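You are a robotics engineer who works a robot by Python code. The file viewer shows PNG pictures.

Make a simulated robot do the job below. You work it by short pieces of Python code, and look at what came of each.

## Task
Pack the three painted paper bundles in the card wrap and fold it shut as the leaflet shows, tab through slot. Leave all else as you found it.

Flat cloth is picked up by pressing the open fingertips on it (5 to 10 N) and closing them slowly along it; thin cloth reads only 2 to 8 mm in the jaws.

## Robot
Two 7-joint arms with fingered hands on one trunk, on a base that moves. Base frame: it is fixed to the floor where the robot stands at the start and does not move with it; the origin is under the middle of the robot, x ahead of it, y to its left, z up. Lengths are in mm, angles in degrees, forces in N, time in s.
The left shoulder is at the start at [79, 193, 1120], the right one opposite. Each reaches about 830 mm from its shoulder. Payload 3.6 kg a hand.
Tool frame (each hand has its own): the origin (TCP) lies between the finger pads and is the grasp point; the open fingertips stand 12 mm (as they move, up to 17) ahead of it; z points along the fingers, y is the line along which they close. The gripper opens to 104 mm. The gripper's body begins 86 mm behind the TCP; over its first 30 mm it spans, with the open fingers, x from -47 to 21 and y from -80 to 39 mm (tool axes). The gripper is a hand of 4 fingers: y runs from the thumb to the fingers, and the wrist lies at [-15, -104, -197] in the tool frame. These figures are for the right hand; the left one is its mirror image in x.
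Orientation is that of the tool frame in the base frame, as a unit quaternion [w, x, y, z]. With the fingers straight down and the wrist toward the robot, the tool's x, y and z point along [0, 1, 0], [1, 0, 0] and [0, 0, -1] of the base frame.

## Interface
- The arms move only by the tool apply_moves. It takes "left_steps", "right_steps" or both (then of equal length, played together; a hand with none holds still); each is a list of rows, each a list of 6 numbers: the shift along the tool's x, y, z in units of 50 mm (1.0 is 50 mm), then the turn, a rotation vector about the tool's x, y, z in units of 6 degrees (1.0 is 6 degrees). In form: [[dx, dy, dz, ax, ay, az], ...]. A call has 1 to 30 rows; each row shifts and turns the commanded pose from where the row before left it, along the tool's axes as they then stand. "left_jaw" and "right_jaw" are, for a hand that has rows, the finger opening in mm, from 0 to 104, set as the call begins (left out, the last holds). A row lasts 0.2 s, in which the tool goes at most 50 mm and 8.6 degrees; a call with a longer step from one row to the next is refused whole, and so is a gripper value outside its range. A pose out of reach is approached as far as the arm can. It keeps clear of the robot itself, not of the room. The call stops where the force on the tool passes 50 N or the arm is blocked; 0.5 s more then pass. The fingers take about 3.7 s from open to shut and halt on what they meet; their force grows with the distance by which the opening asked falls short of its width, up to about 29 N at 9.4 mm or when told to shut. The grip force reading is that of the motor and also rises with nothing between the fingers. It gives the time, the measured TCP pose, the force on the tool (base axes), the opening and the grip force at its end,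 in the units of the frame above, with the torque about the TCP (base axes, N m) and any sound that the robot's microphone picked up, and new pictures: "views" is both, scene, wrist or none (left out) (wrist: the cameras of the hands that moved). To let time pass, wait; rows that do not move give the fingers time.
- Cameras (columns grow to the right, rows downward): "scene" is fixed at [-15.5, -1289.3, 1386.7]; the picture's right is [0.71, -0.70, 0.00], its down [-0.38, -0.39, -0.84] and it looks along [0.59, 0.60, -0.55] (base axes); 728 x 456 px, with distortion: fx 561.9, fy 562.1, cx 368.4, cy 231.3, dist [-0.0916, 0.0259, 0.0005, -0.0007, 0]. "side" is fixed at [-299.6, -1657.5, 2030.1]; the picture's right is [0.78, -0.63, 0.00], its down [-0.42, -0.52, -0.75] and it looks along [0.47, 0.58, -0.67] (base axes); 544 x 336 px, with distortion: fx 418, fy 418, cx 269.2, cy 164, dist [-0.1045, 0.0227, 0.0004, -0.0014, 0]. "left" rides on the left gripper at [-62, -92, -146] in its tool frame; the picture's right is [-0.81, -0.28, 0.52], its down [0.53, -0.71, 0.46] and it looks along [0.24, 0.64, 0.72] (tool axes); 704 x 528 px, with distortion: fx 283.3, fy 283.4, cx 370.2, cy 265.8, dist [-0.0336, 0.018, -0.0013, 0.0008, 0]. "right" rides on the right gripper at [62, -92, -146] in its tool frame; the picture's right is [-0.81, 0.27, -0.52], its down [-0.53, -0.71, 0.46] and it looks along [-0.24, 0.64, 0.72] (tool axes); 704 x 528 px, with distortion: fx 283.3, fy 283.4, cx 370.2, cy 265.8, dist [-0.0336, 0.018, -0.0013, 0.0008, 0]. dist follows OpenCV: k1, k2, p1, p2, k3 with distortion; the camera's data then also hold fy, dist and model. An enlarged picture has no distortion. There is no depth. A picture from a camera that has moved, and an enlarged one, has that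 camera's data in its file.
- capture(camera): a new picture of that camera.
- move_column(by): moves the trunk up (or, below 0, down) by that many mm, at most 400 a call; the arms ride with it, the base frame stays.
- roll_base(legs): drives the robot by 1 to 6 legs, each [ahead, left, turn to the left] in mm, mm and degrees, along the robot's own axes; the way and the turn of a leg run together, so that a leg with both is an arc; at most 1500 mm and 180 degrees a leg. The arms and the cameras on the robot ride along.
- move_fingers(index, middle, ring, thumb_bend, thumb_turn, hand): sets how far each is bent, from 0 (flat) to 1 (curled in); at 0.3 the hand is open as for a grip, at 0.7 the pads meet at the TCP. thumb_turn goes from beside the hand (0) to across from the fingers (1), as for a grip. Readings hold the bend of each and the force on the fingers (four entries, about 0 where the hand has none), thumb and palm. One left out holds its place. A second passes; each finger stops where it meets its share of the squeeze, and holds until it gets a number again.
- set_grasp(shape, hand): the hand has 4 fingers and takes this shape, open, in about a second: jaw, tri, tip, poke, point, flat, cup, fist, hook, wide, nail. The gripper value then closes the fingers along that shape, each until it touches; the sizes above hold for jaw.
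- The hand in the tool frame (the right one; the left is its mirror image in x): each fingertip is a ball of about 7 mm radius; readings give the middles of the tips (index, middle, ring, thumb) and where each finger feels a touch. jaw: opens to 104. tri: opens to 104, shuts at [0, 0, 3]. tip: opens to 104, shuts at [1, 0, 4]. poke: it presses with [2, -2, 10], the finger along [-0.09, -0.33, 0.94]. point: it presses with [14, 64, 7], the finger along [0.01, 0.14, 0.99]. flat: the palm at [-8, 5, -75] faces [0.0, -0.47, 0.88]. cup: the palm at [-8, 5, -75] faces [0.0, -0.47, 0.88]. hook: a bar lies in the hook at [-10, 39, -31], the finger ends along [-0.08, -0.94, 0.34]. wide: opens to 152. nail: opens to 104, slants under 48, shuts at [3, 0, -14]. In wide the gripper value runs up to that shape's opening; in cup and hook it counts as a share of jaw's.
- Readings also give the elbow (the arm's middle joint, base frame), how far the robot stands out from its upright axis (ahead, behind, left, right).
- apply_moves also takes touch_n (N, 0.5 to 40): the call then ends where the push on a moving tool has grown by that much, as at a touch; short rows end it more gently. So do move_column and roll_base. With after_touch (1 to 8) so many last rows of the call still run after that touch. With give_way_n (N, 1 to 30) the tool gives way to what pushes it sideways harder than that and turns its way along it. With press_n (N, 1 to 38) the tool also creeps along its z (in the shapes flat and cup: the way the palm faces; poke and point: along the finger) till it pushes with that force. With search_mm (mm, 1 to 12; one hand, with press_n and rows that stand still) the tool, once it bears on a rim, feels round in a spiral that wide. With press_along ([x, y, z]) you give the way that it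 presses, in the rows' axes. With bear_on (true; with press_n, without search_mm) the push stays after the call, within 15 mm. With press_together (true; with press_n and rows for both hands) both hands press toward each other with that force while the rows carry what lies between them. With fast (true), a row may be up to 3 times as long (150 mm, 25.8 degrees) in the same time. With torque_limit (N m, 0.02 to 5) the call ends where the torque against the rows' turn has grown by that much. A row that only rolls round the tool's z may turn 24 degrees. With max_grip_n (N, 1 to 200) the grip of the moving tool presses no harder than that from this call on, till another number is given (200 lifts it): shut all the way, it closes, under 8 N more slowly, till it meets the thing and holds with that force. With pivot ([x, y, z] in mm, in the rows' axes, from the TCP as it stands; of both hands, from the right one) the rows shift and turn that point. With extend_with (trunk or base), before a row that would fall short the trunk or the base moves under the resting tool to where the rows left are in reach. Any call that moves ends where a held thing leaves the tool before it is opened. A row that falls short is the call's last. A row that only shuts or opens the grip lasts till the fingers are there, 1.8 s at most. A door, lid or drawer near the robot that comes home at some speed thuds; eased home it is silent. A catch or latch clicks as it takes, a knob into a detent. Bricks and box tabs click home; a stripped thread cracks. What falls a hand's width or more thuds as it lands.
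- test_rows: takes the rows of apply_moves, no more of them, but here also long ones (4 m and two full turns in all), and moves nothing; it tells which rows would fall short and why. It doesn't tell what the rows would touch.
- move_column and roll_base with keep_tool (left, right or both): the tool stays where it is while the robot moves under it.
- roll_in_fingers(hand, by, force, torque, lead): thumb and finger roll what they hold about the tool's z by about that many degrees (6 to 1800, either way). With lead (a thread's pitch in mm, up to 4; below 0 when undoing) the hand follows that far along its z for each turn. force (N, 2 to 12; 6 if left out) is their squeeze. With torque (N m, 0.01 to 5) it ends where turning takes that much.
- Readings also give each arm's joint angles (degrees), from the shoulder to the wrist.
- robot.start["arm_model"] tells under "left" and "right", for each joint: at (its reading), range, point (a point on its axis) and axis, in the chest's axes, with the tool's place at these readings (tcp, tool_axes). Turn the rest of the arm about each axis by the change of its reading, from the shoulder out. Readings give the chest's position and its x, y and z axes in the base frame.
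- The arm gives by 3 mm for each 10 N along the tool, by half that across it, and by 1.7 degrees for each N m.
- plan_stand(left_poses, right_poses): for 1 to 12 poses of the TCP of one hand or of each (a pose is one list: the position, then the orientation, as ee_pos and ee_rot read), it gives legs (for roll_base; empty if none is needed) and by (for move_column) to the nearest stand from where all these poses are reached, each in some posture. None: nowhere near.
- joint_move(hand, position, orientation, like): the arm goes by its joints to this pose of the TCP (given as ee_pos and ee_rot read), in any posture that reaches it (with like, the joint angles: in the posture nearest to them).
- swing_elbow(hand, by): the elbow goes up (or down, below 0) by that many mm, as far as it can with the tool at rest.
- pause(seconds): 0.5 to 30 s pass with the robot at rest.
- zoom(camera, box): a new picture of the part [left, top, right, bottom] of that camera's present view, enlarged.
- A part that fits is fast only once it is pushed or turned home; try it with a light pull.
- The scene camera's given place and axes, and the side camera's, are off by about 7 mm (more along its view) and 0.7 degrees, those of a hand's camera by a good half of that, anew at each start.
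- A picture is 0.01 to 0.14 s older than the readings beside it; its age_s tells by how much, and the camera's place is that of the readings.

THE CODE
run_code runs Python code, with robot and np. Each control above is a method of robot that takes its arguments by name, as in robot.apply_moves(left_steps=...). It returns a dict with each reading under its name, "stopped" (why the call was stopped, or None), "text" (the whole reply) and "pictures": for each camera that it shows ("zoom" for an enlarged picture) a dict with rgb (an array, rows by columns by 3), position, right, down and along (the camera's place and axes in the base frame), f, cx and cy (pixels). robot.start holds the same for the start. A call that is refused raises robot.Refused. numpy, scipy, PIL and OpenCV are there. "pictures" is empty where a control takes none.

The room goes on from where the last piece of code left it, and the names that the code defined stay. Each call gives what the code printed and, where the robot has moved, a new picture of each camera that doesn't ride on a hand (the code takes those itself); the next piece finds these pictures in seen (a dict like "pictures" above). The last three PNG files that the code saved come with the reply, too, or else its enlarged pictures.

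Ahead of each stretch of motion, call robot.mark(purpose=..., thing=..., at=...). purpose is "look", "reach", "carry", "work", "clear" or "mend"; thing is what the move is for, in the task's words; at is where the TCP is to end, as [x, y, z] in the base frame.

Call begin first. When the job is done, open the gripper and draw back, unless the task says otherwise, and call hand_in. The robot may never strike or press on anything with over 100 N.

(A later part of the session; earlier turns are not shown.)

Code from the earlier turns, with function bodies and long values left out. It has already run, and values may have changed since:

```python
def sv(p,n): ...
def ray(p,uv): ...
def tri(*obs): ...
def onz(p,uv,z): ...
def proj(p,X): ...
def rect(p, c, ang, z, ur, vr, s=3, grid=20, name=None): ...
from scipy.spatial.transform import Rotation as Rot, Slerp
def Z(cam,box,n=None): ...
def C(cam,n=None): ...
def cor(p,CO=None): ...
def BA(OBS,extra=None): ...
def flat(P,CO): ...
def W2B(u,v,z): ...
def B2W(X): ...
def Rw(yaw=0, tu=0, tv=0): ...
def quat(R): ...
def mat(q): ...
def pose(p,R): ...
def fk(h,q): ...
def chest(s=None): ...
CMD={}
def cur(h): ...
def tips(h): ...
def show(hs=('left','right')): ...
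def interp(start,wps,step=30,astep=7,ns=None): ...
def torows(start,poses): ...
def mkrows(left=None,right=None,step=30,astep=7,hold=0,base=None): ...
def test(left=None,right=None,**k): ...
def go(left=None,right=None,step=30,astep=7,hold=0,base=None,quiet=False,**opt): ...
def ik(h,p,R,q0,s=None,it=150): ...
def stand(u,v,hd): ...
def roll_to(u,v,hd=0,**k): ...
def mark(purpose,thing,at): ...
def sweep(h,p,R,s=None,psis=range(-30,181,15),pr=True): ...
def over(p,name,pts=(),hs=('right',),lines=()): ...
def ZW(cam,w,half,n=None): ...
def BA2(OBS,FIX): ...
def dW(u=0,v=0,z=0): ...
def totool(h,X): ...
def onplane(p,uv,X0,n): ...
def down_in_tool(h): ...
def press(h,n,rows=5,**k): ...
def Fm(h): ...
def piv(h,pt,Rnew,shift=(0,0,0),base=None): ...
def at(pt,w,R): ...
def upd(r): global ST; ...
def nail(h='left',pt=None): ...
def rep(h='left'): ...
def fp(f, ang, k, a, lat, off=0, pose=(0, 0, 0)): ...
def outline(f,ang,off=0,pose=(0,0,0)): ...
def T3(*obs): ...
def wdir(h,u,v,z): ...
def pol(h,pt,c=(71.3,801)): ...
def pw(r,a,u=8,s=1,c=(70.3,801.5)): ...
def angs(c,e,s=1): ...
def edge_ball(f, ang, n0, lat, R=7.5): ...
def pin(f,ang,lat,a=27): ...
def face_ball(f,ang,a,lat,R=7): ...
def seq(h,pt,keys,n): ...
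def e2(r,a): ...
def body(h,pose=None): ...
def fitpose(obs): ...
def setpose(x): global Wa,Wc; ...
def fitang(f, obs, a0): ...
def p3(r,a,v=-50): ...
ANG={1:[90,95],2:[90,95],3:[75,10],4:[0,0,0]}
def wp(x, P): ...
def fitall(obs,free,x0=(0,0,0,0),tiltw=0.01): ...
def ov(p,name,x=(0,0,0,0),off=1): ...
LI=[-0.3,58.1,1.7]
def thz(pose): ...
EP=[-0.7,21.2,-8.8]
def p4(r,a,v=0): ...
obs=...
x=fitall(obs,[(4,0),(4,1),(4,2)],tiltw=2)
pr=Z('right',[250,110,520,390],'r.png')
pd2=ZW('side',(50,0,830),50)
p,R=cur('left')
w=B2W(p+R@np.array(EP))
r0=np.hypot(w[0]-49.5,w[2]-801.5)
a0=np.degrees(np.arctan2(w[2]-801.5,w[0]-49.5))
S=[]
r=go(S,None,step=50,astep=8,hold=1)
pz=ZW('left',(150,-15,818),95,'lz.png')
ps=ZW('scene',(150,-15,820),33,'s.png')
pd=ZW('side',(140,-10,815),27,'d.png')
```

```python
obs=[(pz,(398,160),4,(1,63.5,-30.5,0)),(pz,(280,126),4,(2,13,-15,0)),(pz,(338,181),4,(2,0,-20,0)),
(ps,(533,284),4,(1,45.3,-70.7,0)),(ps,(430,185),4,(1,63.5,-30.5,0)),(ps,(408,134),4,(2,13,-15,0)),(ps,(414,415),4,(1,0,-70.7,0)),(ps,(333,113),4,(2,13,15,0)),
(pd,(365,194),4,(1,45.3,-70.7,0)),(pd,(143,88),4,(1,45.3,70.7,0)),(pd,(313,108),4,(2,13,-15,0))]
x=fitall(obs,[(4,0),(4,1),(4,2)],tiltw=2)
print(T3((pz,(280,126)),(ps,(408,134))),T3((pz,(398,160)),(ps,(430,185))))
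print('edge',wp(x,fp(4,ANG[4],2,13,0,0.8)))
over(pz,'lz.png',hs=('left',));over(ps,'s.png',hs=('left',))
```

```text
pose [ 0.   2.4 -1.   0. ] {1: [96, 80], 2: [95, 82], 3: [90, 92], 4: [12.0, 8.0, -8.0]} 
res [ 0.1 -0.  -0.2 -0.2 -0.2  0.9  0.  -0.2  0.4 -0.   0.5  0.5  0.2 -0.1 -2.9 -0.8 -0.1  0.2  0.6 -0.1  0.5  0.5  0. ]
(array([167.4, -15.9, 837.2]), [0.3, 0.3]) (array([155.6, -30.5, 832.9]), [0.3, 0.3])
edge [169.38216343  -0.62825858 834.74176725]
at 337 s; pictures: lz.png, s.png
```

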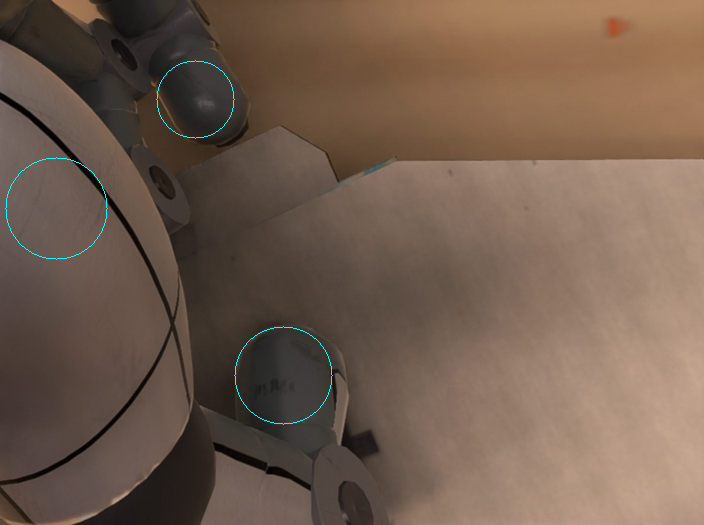

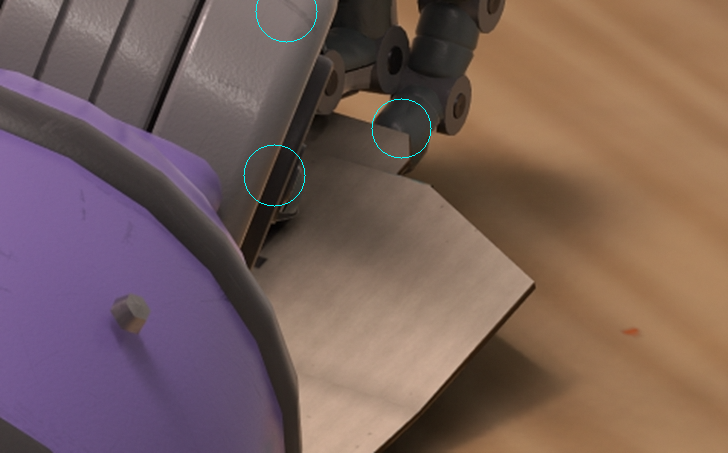

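```python
LB=[-1.1,26.6,-14.4]
TP=[[-1.5,-21.0,-7.2],[-1.5,-29.5,-7.3]]
def thw(pose):
    p,R=pose;return [B2W(p+R@np.array(t)) for t in TP]
A_=at(LB,(174.3,-2,833),Rw(2,3,-4))
print(thw(A_),832.9-(155.6-thw(A_)[0][0])*np.tan(np.radians(19.5)))
mark('reach','card wrap tab',A_[0])
r=go([at(LB,(180,-1.5,833),Rw(3,-1,-5)),at(LB,(177,-2,833),Rw(2,2,-4))+(1.5,),A_+(1.0,)],None,step=3,astep=3,hold=2)
rep('left');show(('right',))
pz=ZW('left',(155,-10,828),80,'lz.png');ps=ZW('scene',(150,-15,825),33,'s.png');pd=ZW('side',(140,-10,820),27,'d.png')
```

```text
[array([127.2,  -4.7, 823.5]), array([118.7,  -5.1, 823.2])] 822.8430325401282
t 339.5 stopped: None {}
left W [148.5  -3.4 815.2] F [0.7 0.7 0.3] w 40.0 gf 0.0 ff [0.8, 0.0, 0.0, 0.1, 0.7, 0.1] q [104.  22. -86.  84.  34. -82.  94.] elb [ -15.  306. 1032.]
tips [[175.8, -2.7, 830.6], [120.3, -6.2, 829.3]] nail [126.9  -6.5 821.8] 
tool tips [-1.4, 28.0, -13.9] [-2.8, -27.5, -15.4] touch [[-1.1, 22.5, -18.3], None, None, [1.8, -21.8, -6.6]] [[170.0, -2.3, 834.7], [126.3, -2.0, 820.5]] 
FL [0.96 0.24 0.24] FR [-1.37  0.13 11.06]
t 339.5 stopped: None {}
right W [-52.9 -82.8 844.2] F [-1.  -0.6 11.8] w 91.0 gf 0.1 ff [11.1, 0.0, 0.1, 0.0, 0.0, 0.0] q [ 67.  51. -43. 114.  83. -53. -46.] elb [-434. -281.  958.]
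at 341 s; pictures: scene, side, lz.png, s.png, d.png
```

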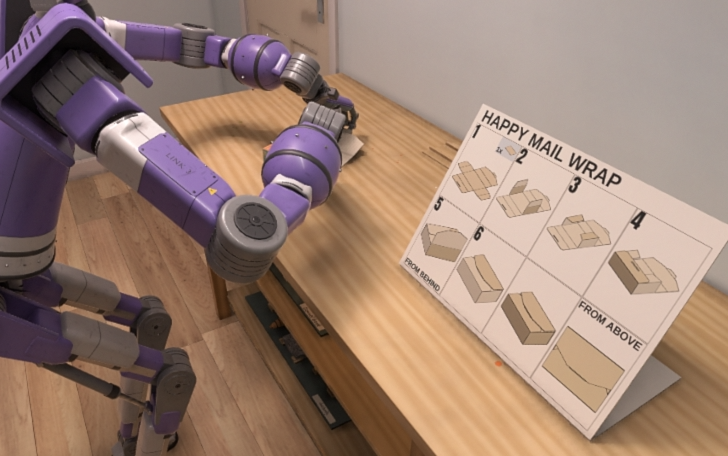

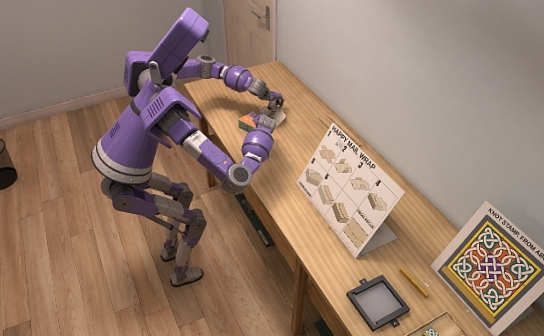

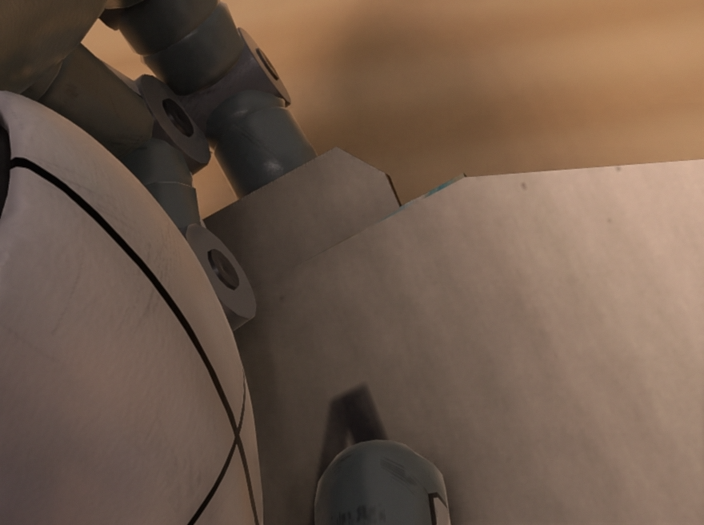

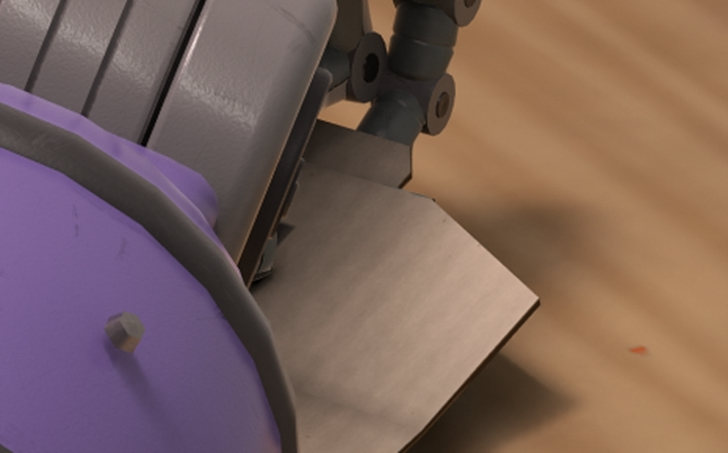

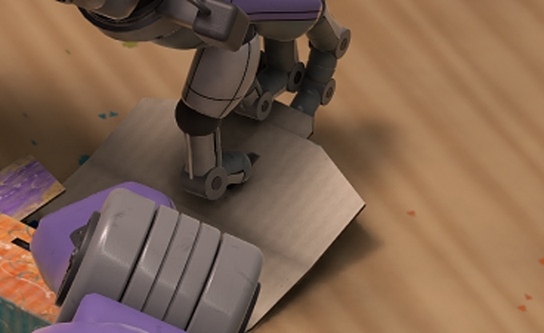

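```python
LB=[-1.4,28.0,-13.9]
S=[at(LB,(174.6,-2,824),Rw(2,2.7,-3)),at(LB,(174,-2,816),Rw(2,2,-2)),at(LB,(172.5,-2,809.5),Rw(2,1.5,-1.5))]
TP=[[-2,-21.8,-6.8],[-2,-29.5,-7.3]]
print(thw(S[-1]))
mark('work','card wrap tab',S[-1][0])
r=go(S,None,step=2.5,astep=3,hold=3,touch_n=9)
rep('left');show(('right',))
pz=ZW('left',(160,-10,808),80,'lz.png');ps=ZW('scene',(160,-10,808),25,'s.png');pd=ZW('side',(150,-10,808),22,'d.png')
```

```text
[array([123. ,  -4.6, 801.2]), array([115.2,  -4.8, 801.5])]
t 344.0 stopped: None {}
left W [145.9  -3.1 797.7] F [4.5 2.1 4.7] w 40.0 gf 0.1 ff [2.8, 0.0, 0.0, 0.0, 7.2, 0.0] q [103.  20. -86.  81.  35. -83.  92.] elb [ -16.  297. 1027.]
tips [[171.7, -2.4, 812.6], [118.0, -6.9, 812.5]] nail [124.4  -6.9 804.7] 
tool tips [-0.6, 26.1, -14.3] [-3.1, -27.7, -15.3] touch [[-1.7, 21.9, -17.0], None, None, [1.5, -20.4, -6.6]] [[167.5, -3.6, 815.2], [125.3, -2.3, 803.8]] 
FL [4.23 1.06 4.98] FR [-1.32 -0.37 11.13]
t 344.0 stopped: None {}
right W [-53.1 -82.6 844.2] F [-0.9 -0.4 10.3] w 91.0 gf 0.1 ff [11.1, 0.1, 0.1, 0.0, 0.0, 0.0] q [ 67.  51. -43. 114.  83. -53. -46.] elb [-434. -281.  958.]
at 345 s; pictures: scene, side, lz.png, s.png, d.png
```

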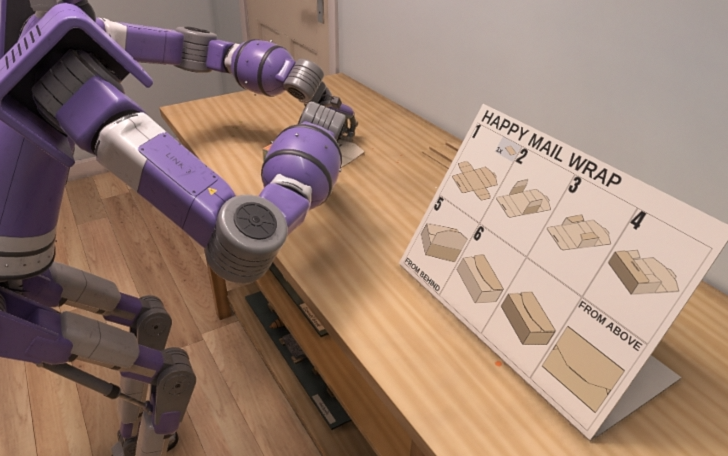

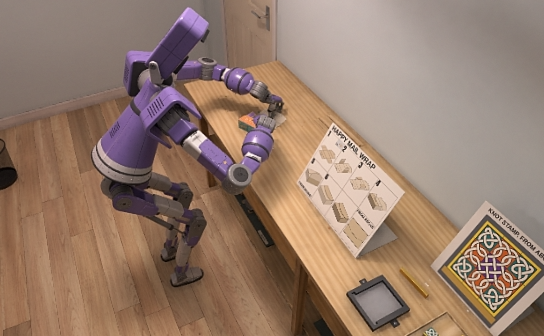

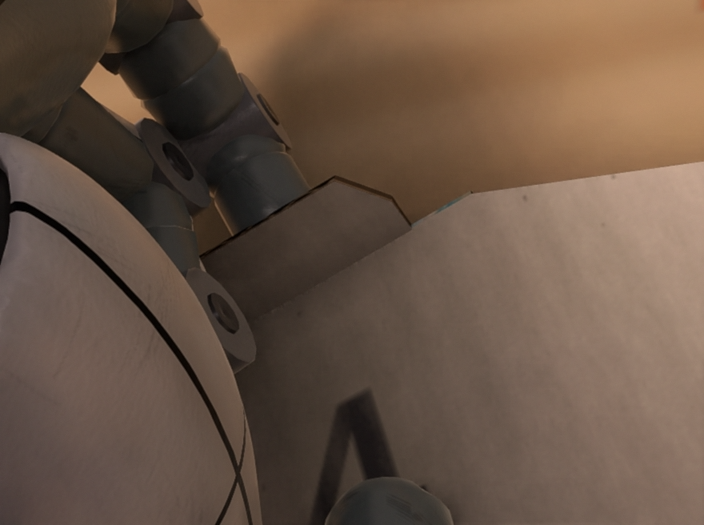

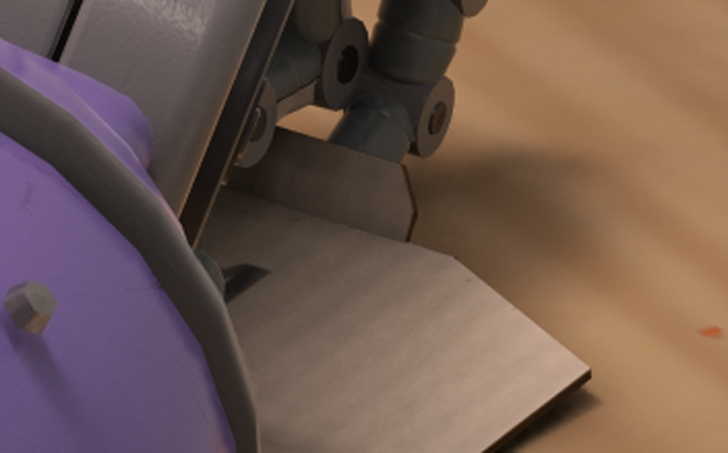

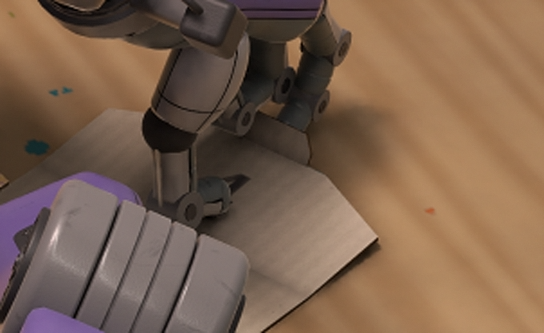

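```python
c0=T3((pz,(410,226)),(ps,(407,241)));e0=T3((pz,(335,180)),(ps,(401,166)));print(c0,e0,T3((pz,(472,193)),(ps,(455,258))))
print(cur('left')[0]-CMD['left'][0],Rot.from_matrix(cur('left')[1]@CMD['left'][1].T).as_rotvec(degrees=True))
```

```text
(array([159.6, -20.4, 809.1]), [0.1, 0.1]) (array([164.7, -15.7, 819.7]), [0.0, 0.0]) (array([159.6, -30.4, 808.7]), [0.2, 0.2])
[ 1.28292183 -0.91650233  2.83505652] [0.12642117 0.25713812 0.18767061]
at 345 s; pictures: none, as the robot has not moved
```

```python
from scipy.optimize import brentq
LB=[-0.8,26.5,-14.3]
def flat_pose(u,z,zt=801.6,v=-2):
    f=lambda tu:min(t[2] for t in thw(at(LB,(u,v,z),Rw(2,tu,-1))))-zt
    tu=brentq(f,-15,25);return at(LB,(u,v,z),Rw(2,tu,-1))
S=[flat_pose(169,810.6,801.4),flat_pose(166.4,811.7),flat_pose(163.5,813),flat_pose(160,814.2)]
mark('work','card wrap tab',S[-1][0])
r=go(S,None,step=1.6,astep=2,hold=2,base=CMD)
rep('left');show(('right',))
pz=ZW('left',(158,-10,808),80,'lz.png');ps=ZW('scene',(160,-10,808),25,'s.png');pd=ZW('side',(150,-10,808),22,'d.png')
```

```text
t 347.9 stopped: None {}
left W [136.6  -1.3 798.4] F [ 5.4 -0.3  1.4] w 41.7 gf 0.0 ff [6.5, 0.0, 0.0, 0.0, 2.4, 0.0] q [104.  20. -89.  85.  31. -85.  96.] elb [ -16.  297. 1027.]
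tips [[163.6, -1.0, 813.6], [108.4, -3.0, 810.4]] nail [115.4  -2.9 803.1] 
tool tips [-1.1, 28.4, -12.4] [-0.9, -26.9, -14.7] touch [[1.5, 25.3, -10.0], None, None, [2.2, -23.2, -6.9]] [[160.7, 1.4, 810.8], [112.8, 0.1, 802.9]] 
FL [ 5.05 -0.1   2.71] FR [-2.08 -0.27 11.57]
t 347.9 stopped: None {}
right W [-53.  -82.6 844.4] F [-3.4  0.4 12. ] w 91.0 gf 0.0 ff [11.6, 0.0, 0.0, 0.0, 0.0, 0.0] q [ 67.  51. -43. 114.  83. -53. -47.] elb [-434. -281.  958.]
at 349 s; pictures: scene, side, lz.png, s.png, d.png
```

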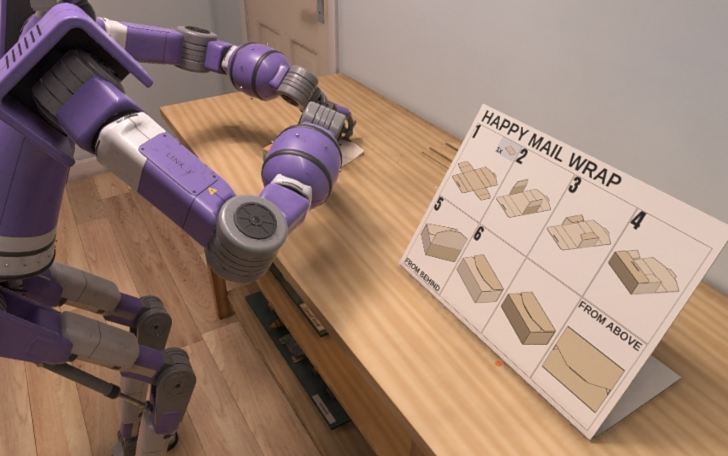

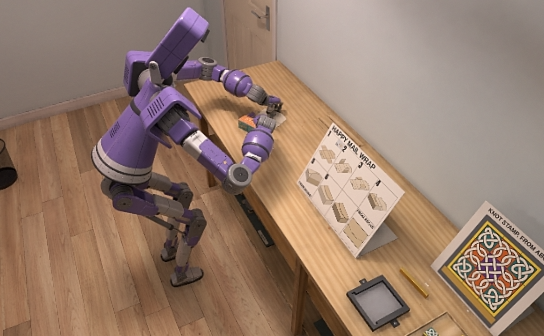

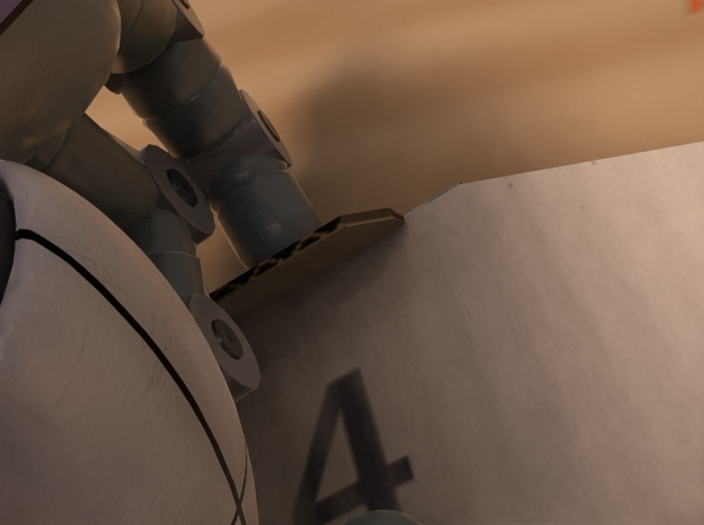

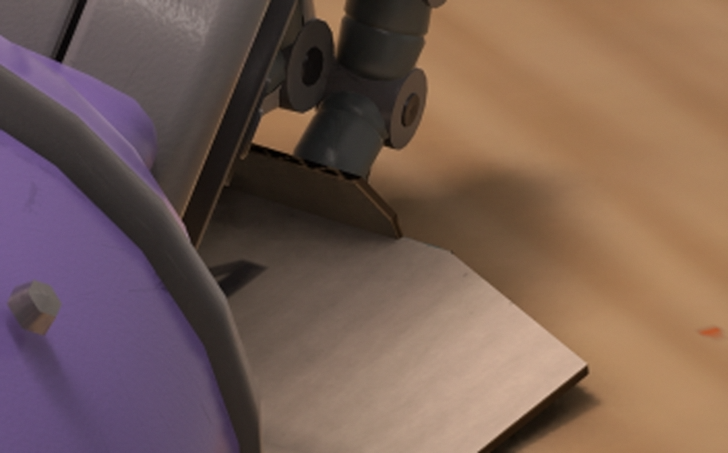

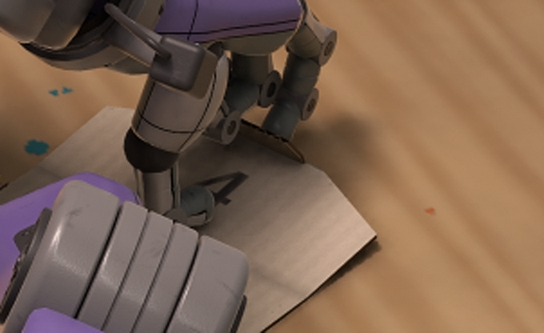

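```python
c0=T3((pz,(403,221)),(ps,(398,237)));e0=T3((pz,(343,226)),(ps,(357,181)));print(c0,e0,T3((pz,(463,184)),(ps,(451,252))))
print(T3((pz,(226,340)),(ps,(236,128))))
print(cur('left')[0]-CMD['left'][0]);p,R=cur('left');print(B2W(p+R@np.array([10.5,0.2,-30.2])))
```

```text
(array([157.5, -20.3, 810.7]), [0.0, 0.0]) (array([152.1, -15.8, 821.5]), [0.1, 0.1]) (array([158.2, -30.6, 810.4]), [0.1, 0.1])
(array([133.4,  -3.4, 834.2]), [1.4, 1.4])
[1.24989442 1.44039209 1.14170923]
[133.4   9.7 828.2]
at 349 s; pictures: none, as the robot has not moved
```

```python
LB=[-1,18,-14.3];TP=[[-1.5,-13,-6.9],[-1.5,-21,-7.3]]
S=[flat_pose(171.5,814.2,801.3)]
r=go(S,None,step=4.3,astep=2,hold=3,base=CMD,left_jaw=22)
rep('left');show(('right',))
pz=ZW('left',(158,-10,808),80,'lz.png');ps=ZW('scene',(160,-10,808),25,'s.png');pd=ZW('side',(150,-10,808),22,'d.png')
```

```text
t 353.2 stopped: None {}
left W [155.5  -1.8 798.2] F [1.1 0.1 2.3] w 7.1 gf 3.6 ff [2.1, 0.1, 0.0, 0.1, 0.7, 0.0] q [103.  20. -90.  82.  28. -83.  96.] elb [ -16.  295. 1025.]
tips [[160.4, -5.3, 816.2], [146.8, -4.9, 814.6]] nail [154.1  -4.7 807.7] 
tool tips [-4.1, 7.5, -17.0] [-3.1, -6.2, -17.5] touch [[0.0, 2.3, -12.6], None, None, [-3.3, 0.5, -12.9]] [[155.8, -1.5, 811.0], [154.1, -4.9, 811.1]] 
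FL [0.92 0.25 1.26] FR [-3.23 -0.06 10.79]
t 353.2 stopped: None {}
right W [-53.1 -82.7 844.7] F [-2.6 -0.1 10.5] w 91.3 gf 0.0 ff [10.9, 0.0, 0.1, 0.0, 0.1, 0.1] q [ 67.  51. -43. 114.  83. -53. -47.] elb [-434. -281.  958.]
at 355 s; pictures: scene, side, lz.png, s.png, d.png
```

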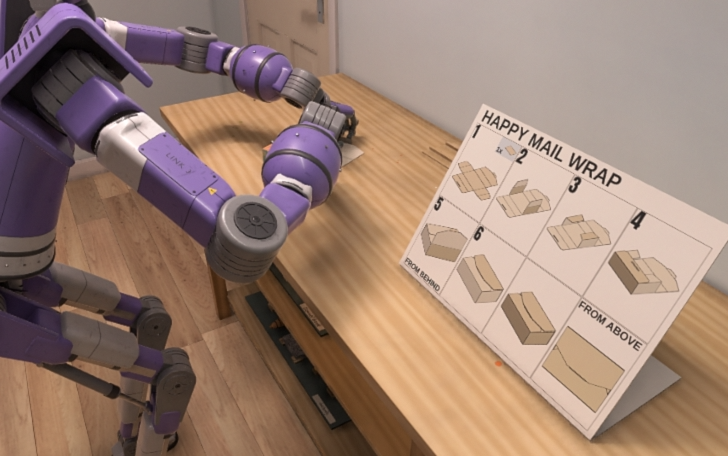

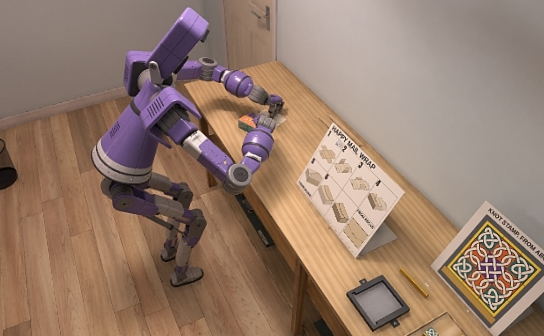

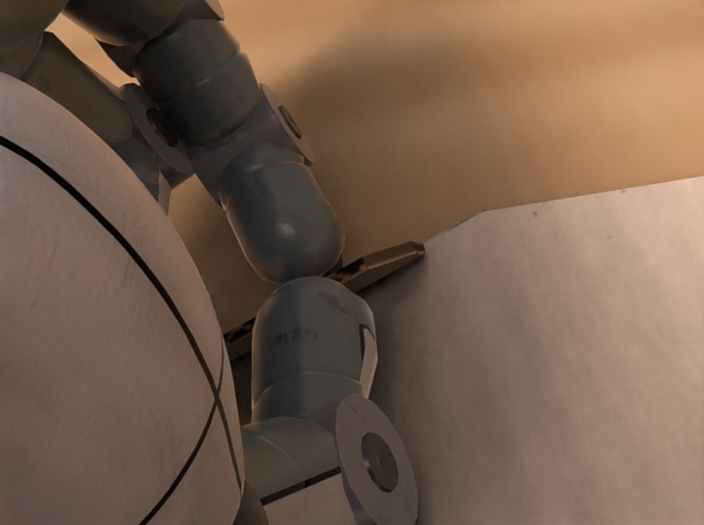

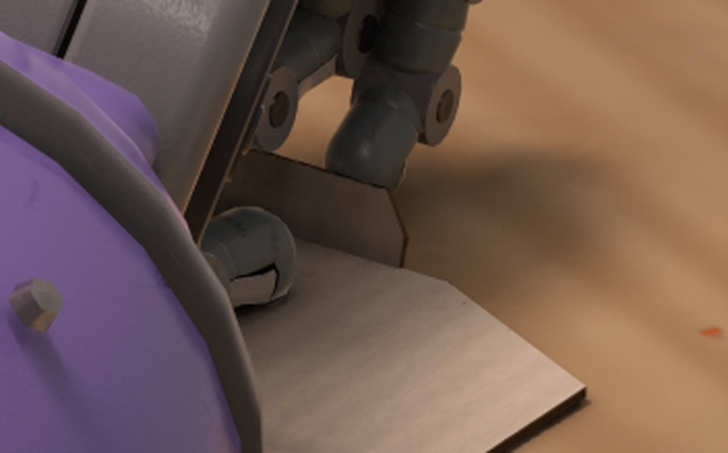

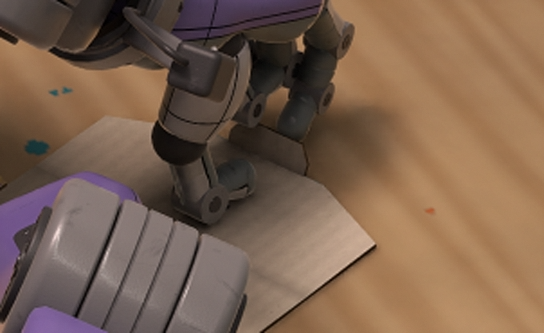

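```python
r=upd(robot.pause(seconds=0.6));show();rep('left')
pz=ZW('left',(158,-10,808),80,'lz.png');ps=ZW('scene',(160,-10,808),25,'s.png');pd=ZW('side',(150,-10,808),22,'d.png')
```

```text
t 357.2 stopped: None {}
left W [155.5  -1.7 797.8] F [1.2 0.7 1.5] w 22.4 gf 0.1 ff [0.3, 0.0, 0.0, 0.0, 0.8, 0.0] q [103.  20. -90.  82.  28. -83.  96.] elb [ -16.  295. 1025.]
right W [-53.  -82.7 844.7] F [-3.3 -0.6 10.9] w 91.3 gf 0.0 ff [10.9, 0.1, 0.0, 0.1, 0.0, 0.0] q [ 67.  51. -43. 114.  83. -53. -47.] elb [-434. -281.  958.]
tips [[172.3, -2.8, 814.0], [134.8, -3.5, 810.3]] nail [142.1  -3.4 803.4] 
tool tips [-2.1, 19.0, -13.4] [-1.3, -18.6, -15.5] touch [[-1.6, 11.6, -13.1], None, None, [1.8, -21.8, -7.0]] [[165.0, -2.6, 812.5], [132.8, -0.7, 801.4]] 
FL [0.64 0.56 1.02] FR [-3.04 -0.04 11.17]
at 358 s; pictures: scene, side, lz.png, s.png, d.png
```

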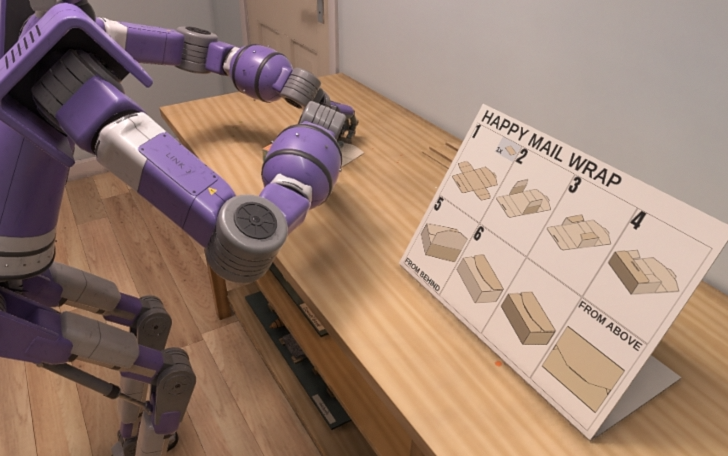

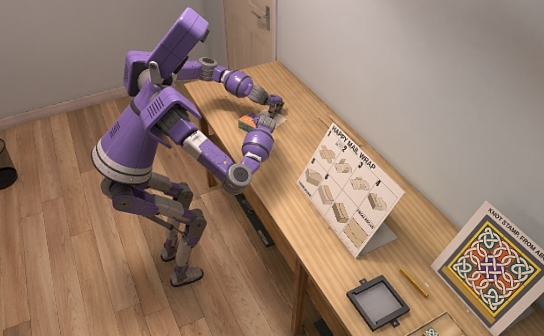

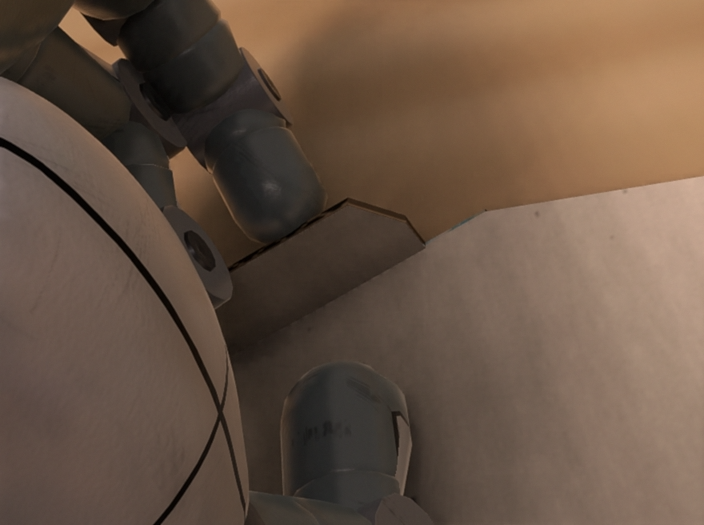

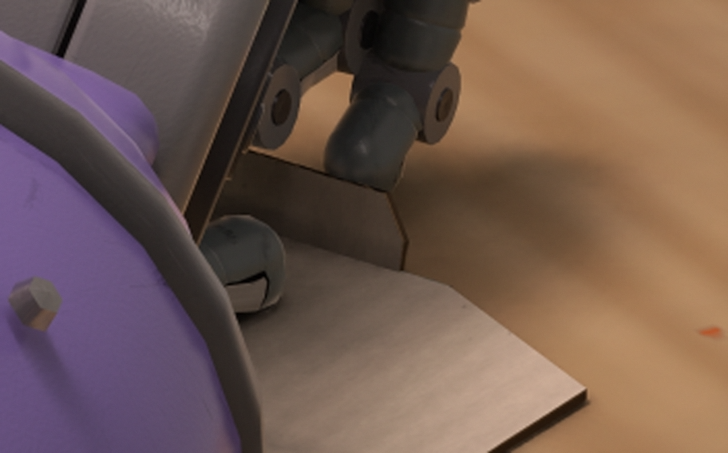

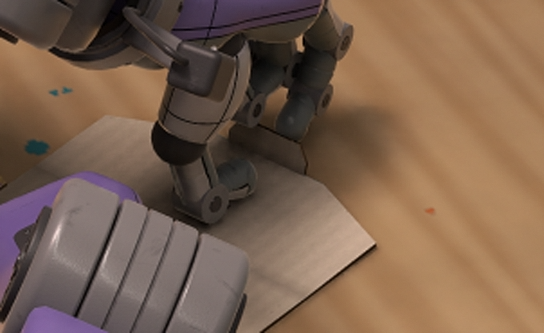

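```python
LB=[-1.5,18.5,-13.8];TP=[[-1.5,-13,-6.9],[-1.5,-21.8,-7.0]]
S=[flat_pose(u,z,zt) for u,z,zt in [(165.5,815.8,801.4),(162,816,801.4),(158.5,815.8,801.6),(154.5,816,802),(152,815,802),(150.8,812.8,802)]]
mark('work','card wrap tab',S[-1][0])
r=go(S,None,step=2,astep=2,hold=2,base=CMD)
rep('left');show(('right',))
pz=ZW('left',(155,-10,806),80,'lz.png');ps=ZW('scene',(160,-10,808),25,'s.png');pd=ZW('side',(150,-10,808),22,'d.png')
```

```text
t 359.0 stopped: stopped in row 2 (left hand): the held thing left the tool; the commanded pose is now the measured one {}
left W [154.3  -1.1 798.6] F [ 0.4 -0.2  1.5] w 21.9 gf 0.2 ff [0.5, 0.1, 0.1, 0.0, 1.2, 0.0] q [103.  20. -90.  83.  27. -84.  97.] elb [ -20.  295. 1022.]
tips [[170.9, -2.2, 815.0], [132.7, -4.4, 810.6]] nail [140.1  -4.3 803.8] 
tool tips [-2.1, 19.0, -13.4] [-2.8, -19.4, -15.3] touch [[-2.4, 13.3, -12.7], None, None, [1.7, -20.4, -6.8]] [[165.4, -2.8, 813.4], [133.0, -0.1, 801.9]] 
FL [ 0.37 -0.18  1.5 ] FR [-3.06 -0.51 11.2 ]
t 359.0 stopped: stopped in row 2 (left hand): the held thing left the tool; the commanded pose is now the measured one {}
right W [-52.9 -82.9 844.6] F [-3.1 -0.5 11.2] w 91.3 gf 0.0 ff [10.9, 0.0, 0.0, 0.0, 0.0, 0.0] q [ 67.  51. -43. 114.  83. -53. -47.] elb [-434. -281.  958.]
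at 360 s; pictures: scene, side, lz.png, s.png, d.png
```

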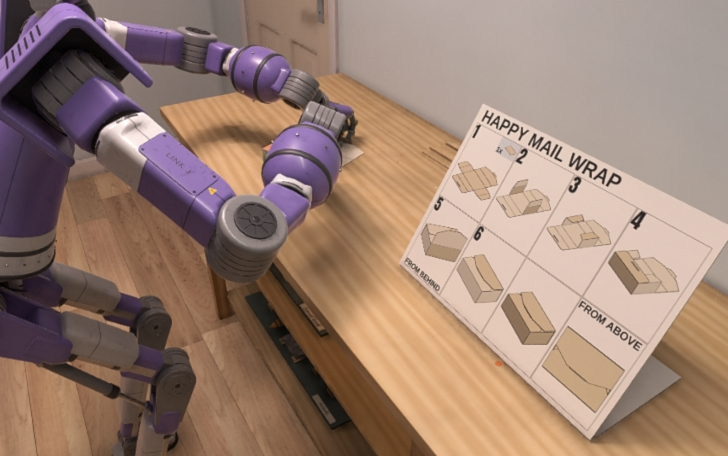

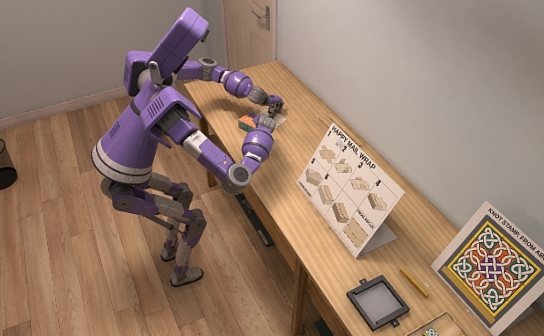

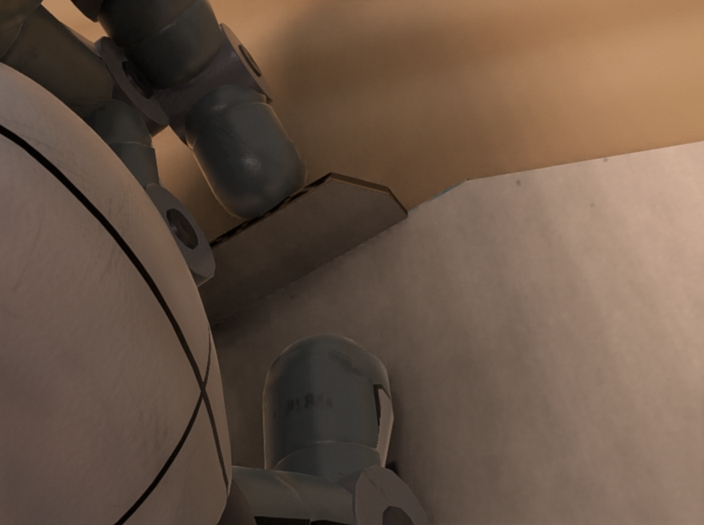

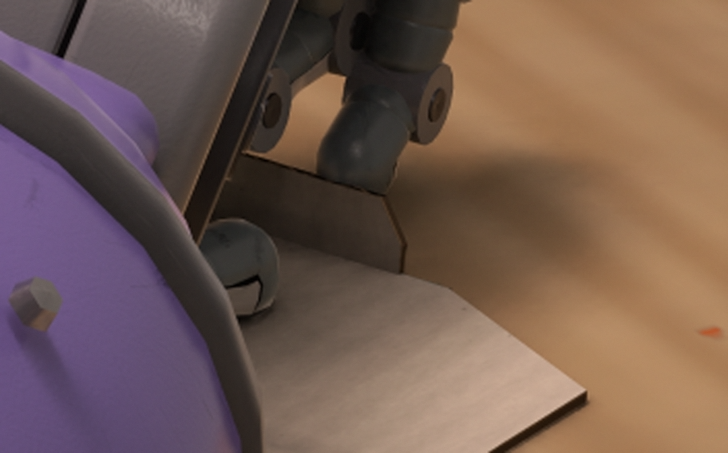

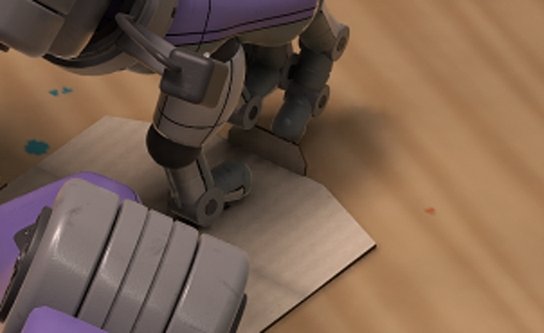

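```python
r=go(S,None,step=2,astep=2,hold=2)
rep('left');show(('right',))
pz=ZW('left',(155,-10,806),80,'lz.png');ps=ZW('scene',(160,-10,808),25,'s.png');pd=ZW('side',(150,-10,808),22,'d.png')
```

```text
t 366.0 stopped: None {}
left W [133.5  -2.6 798.4] F [-1.1 -0.6  3.1] w 21.4 gf 0.0 ff [2.1, 0.0, 0.0, 0.0, 0.1, 0.0] q [102.  20. -88.  86.  30. -86.  96.] elb [ -17.  297. 1022.]
tips [[149.8, -3.6, 814.5], [112.7, -5.9, 811.7]] nail [119.7  -5.8 804.5] 
tool tips [-2.0, 17.8, -14.3] [-2.8, -19.4, -15.3] touch [[-5.5, 16.3, -7.2], None, None, None] [[149.2, -7.3, 807.3]] 
FL [-1.26  0.04  1.68] FR [-0.8   0.11 10.6 ]
t 366.0 stopped: None {}
right W [-53.2 -83.1 844.6] F [-0.1 -0.4 12. ] w 91.7 gf 0.1 ff [10.6, 0.0, 0.1, 0.0, 0.0, 0.0] q [ 67.  51. -43. 114.  83. -53. -46.] elb [-432. -280.  959.]
at 367 s; pictures: scene, side, lz.png, s.png, d.png
```

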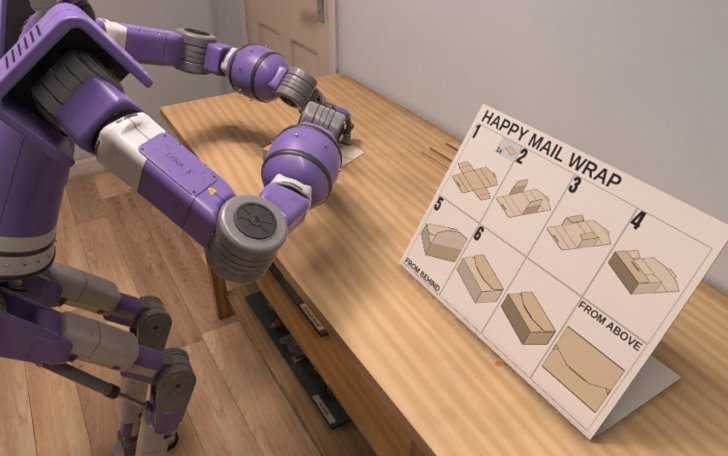

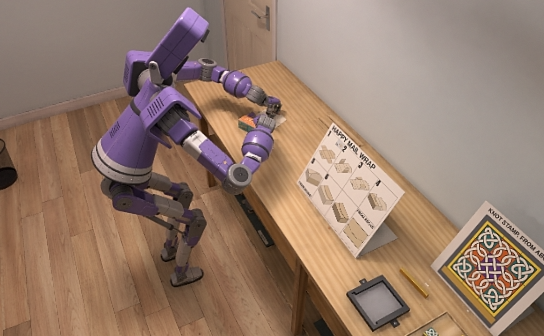

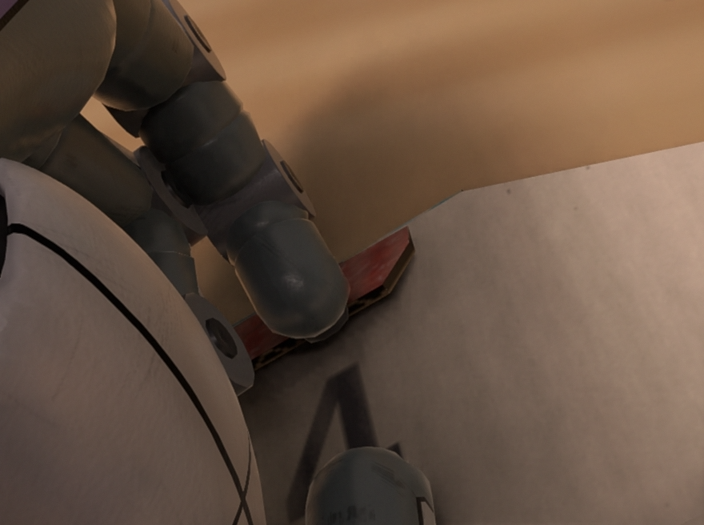

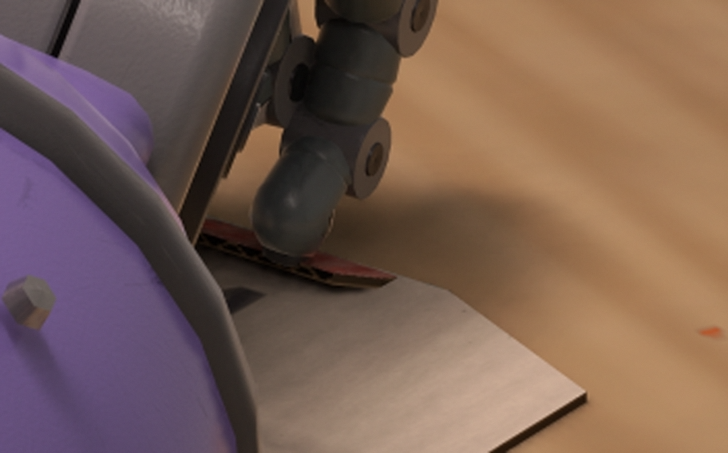

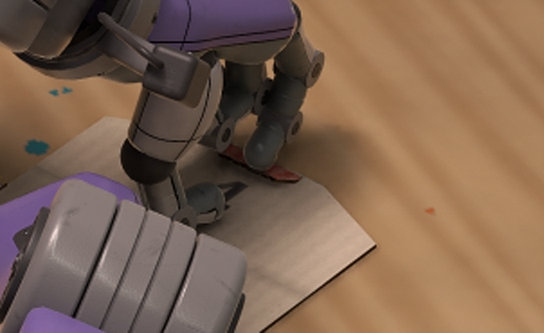

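```python
S=[at(LB,(156,-3,819.5),Rw(2,7,-1))+(3,),at(LB,(165,-2,826),Rw(1,4,-1))+(5,),at(LB,(170,0,856),Rw(-3,-2,-2))+(10,)]
mark('reach','card wrap flap 4',at(LI,(172,10,845),Rw(-60,-20,-8))[0])
r=go(S,None,step=10,astep=4,quiet=True)
R4=Rw(-60,-20,-8)
S=[(W2B(152,18,856),Rw(-25,-10,-4)),at(LI,(174,10,848),R4)]
test(S+[at(LI,(172,10,820),R4),at(LI,(60,10,905),Rw(-60,-20,-15)),at(LI,(5,10,857),Rw(-60,-20,-22))],None,step=40)
r=go(S,None,step=6,astep=4.5,hold=2,left_jaw=104)
rep('left');show(('right',))
pz=C('left','lz.png');ps=ZW('scene',(140,-15,825),33,'s.png');pd=ZW('side',(120,0,820),33,'d.png')
```

```text
17 rows: every row is in reach
left fingertips at the last pose, as now bent (base frame): [[648.0, -327.0, 865.0], [650.0, -292.0, 885.0], [662.0, -277.0, 884.0], [623.0, -299.0, 860.0]]
t 373.4 stopped: None {}
left W [147.5  61.4 852.2] F [-0.3 -1.7  0.6] w 92.5 gf 0.1 ff [0.0, 0.1, 0.1, 0.0, 0.0, 0.0] q [ 99.  38. -67.  71.  97. -62.  -8.] elb [ -19.  398. 1033.]
tips [[173.3, 8.5, 847.5], [118.8, 113.3, 853.2]] nail [119.  106.7 845.6] 
tool tips [-1.0, 59.0, 2.6] [-0.4, -59.2, 1.9] touch [] [] 
FL [ 0.32 -0.1   0.14] FR [-1.41  0.08 10.31]
t 373.4 stopped: None {}
right W [-53.2 -83.  844.4] F [-2.  -1.2 10.9] w 92.4 gf 0.0 ff [10.5, 0.1, 0.0, 0.0, 0.0, 0.0] q [ 67.  51. -43. 114.  83. -53. -46.] elb [-433. -279.  958.]
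at 374 s; pictures: scene, side, lz.png, s.png, d.png
```

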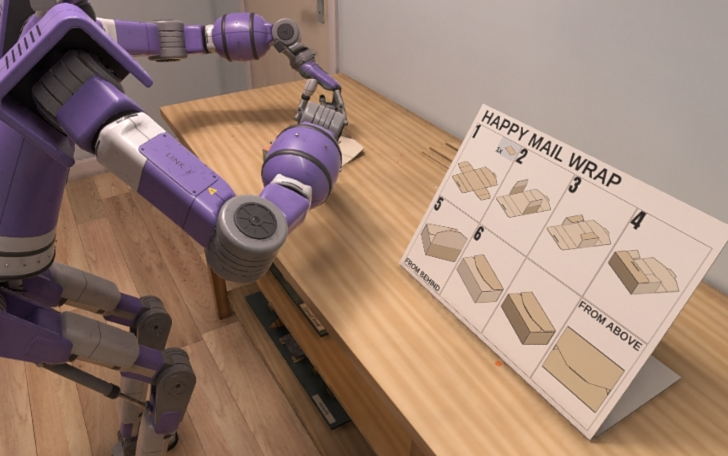

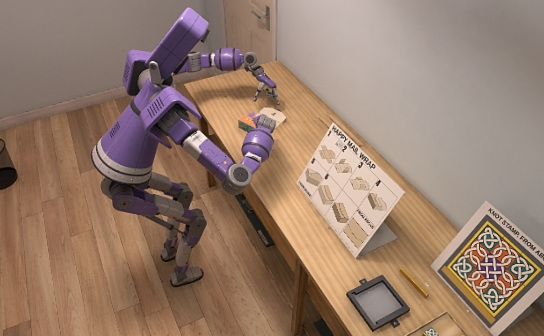

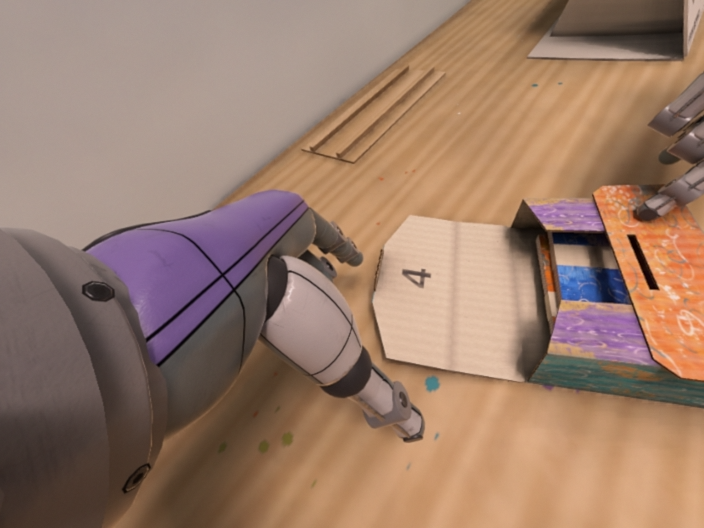

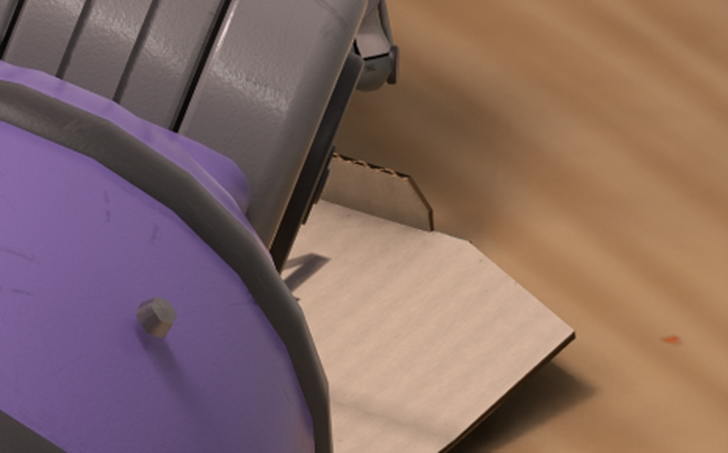

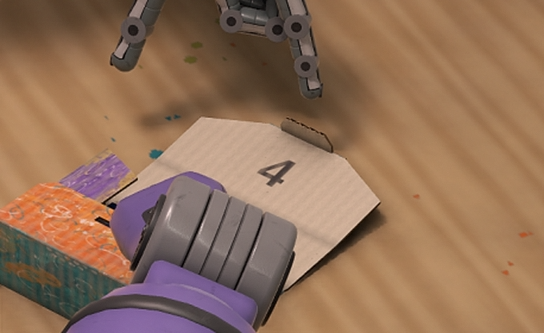

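```python
pa=Z('left',[345,195,565,395],'a.png');pb=Z('left',[490,170,704,410],'b.png');pr=Z('right',[250,140,480,390],'r.png')
print(pa['rgb'].shape,pb['rgb'].shape)
```

```text
(525, 704, 3) (525, 704, 3)
at 377 s; pictures: a.png, b.png, r.png
```

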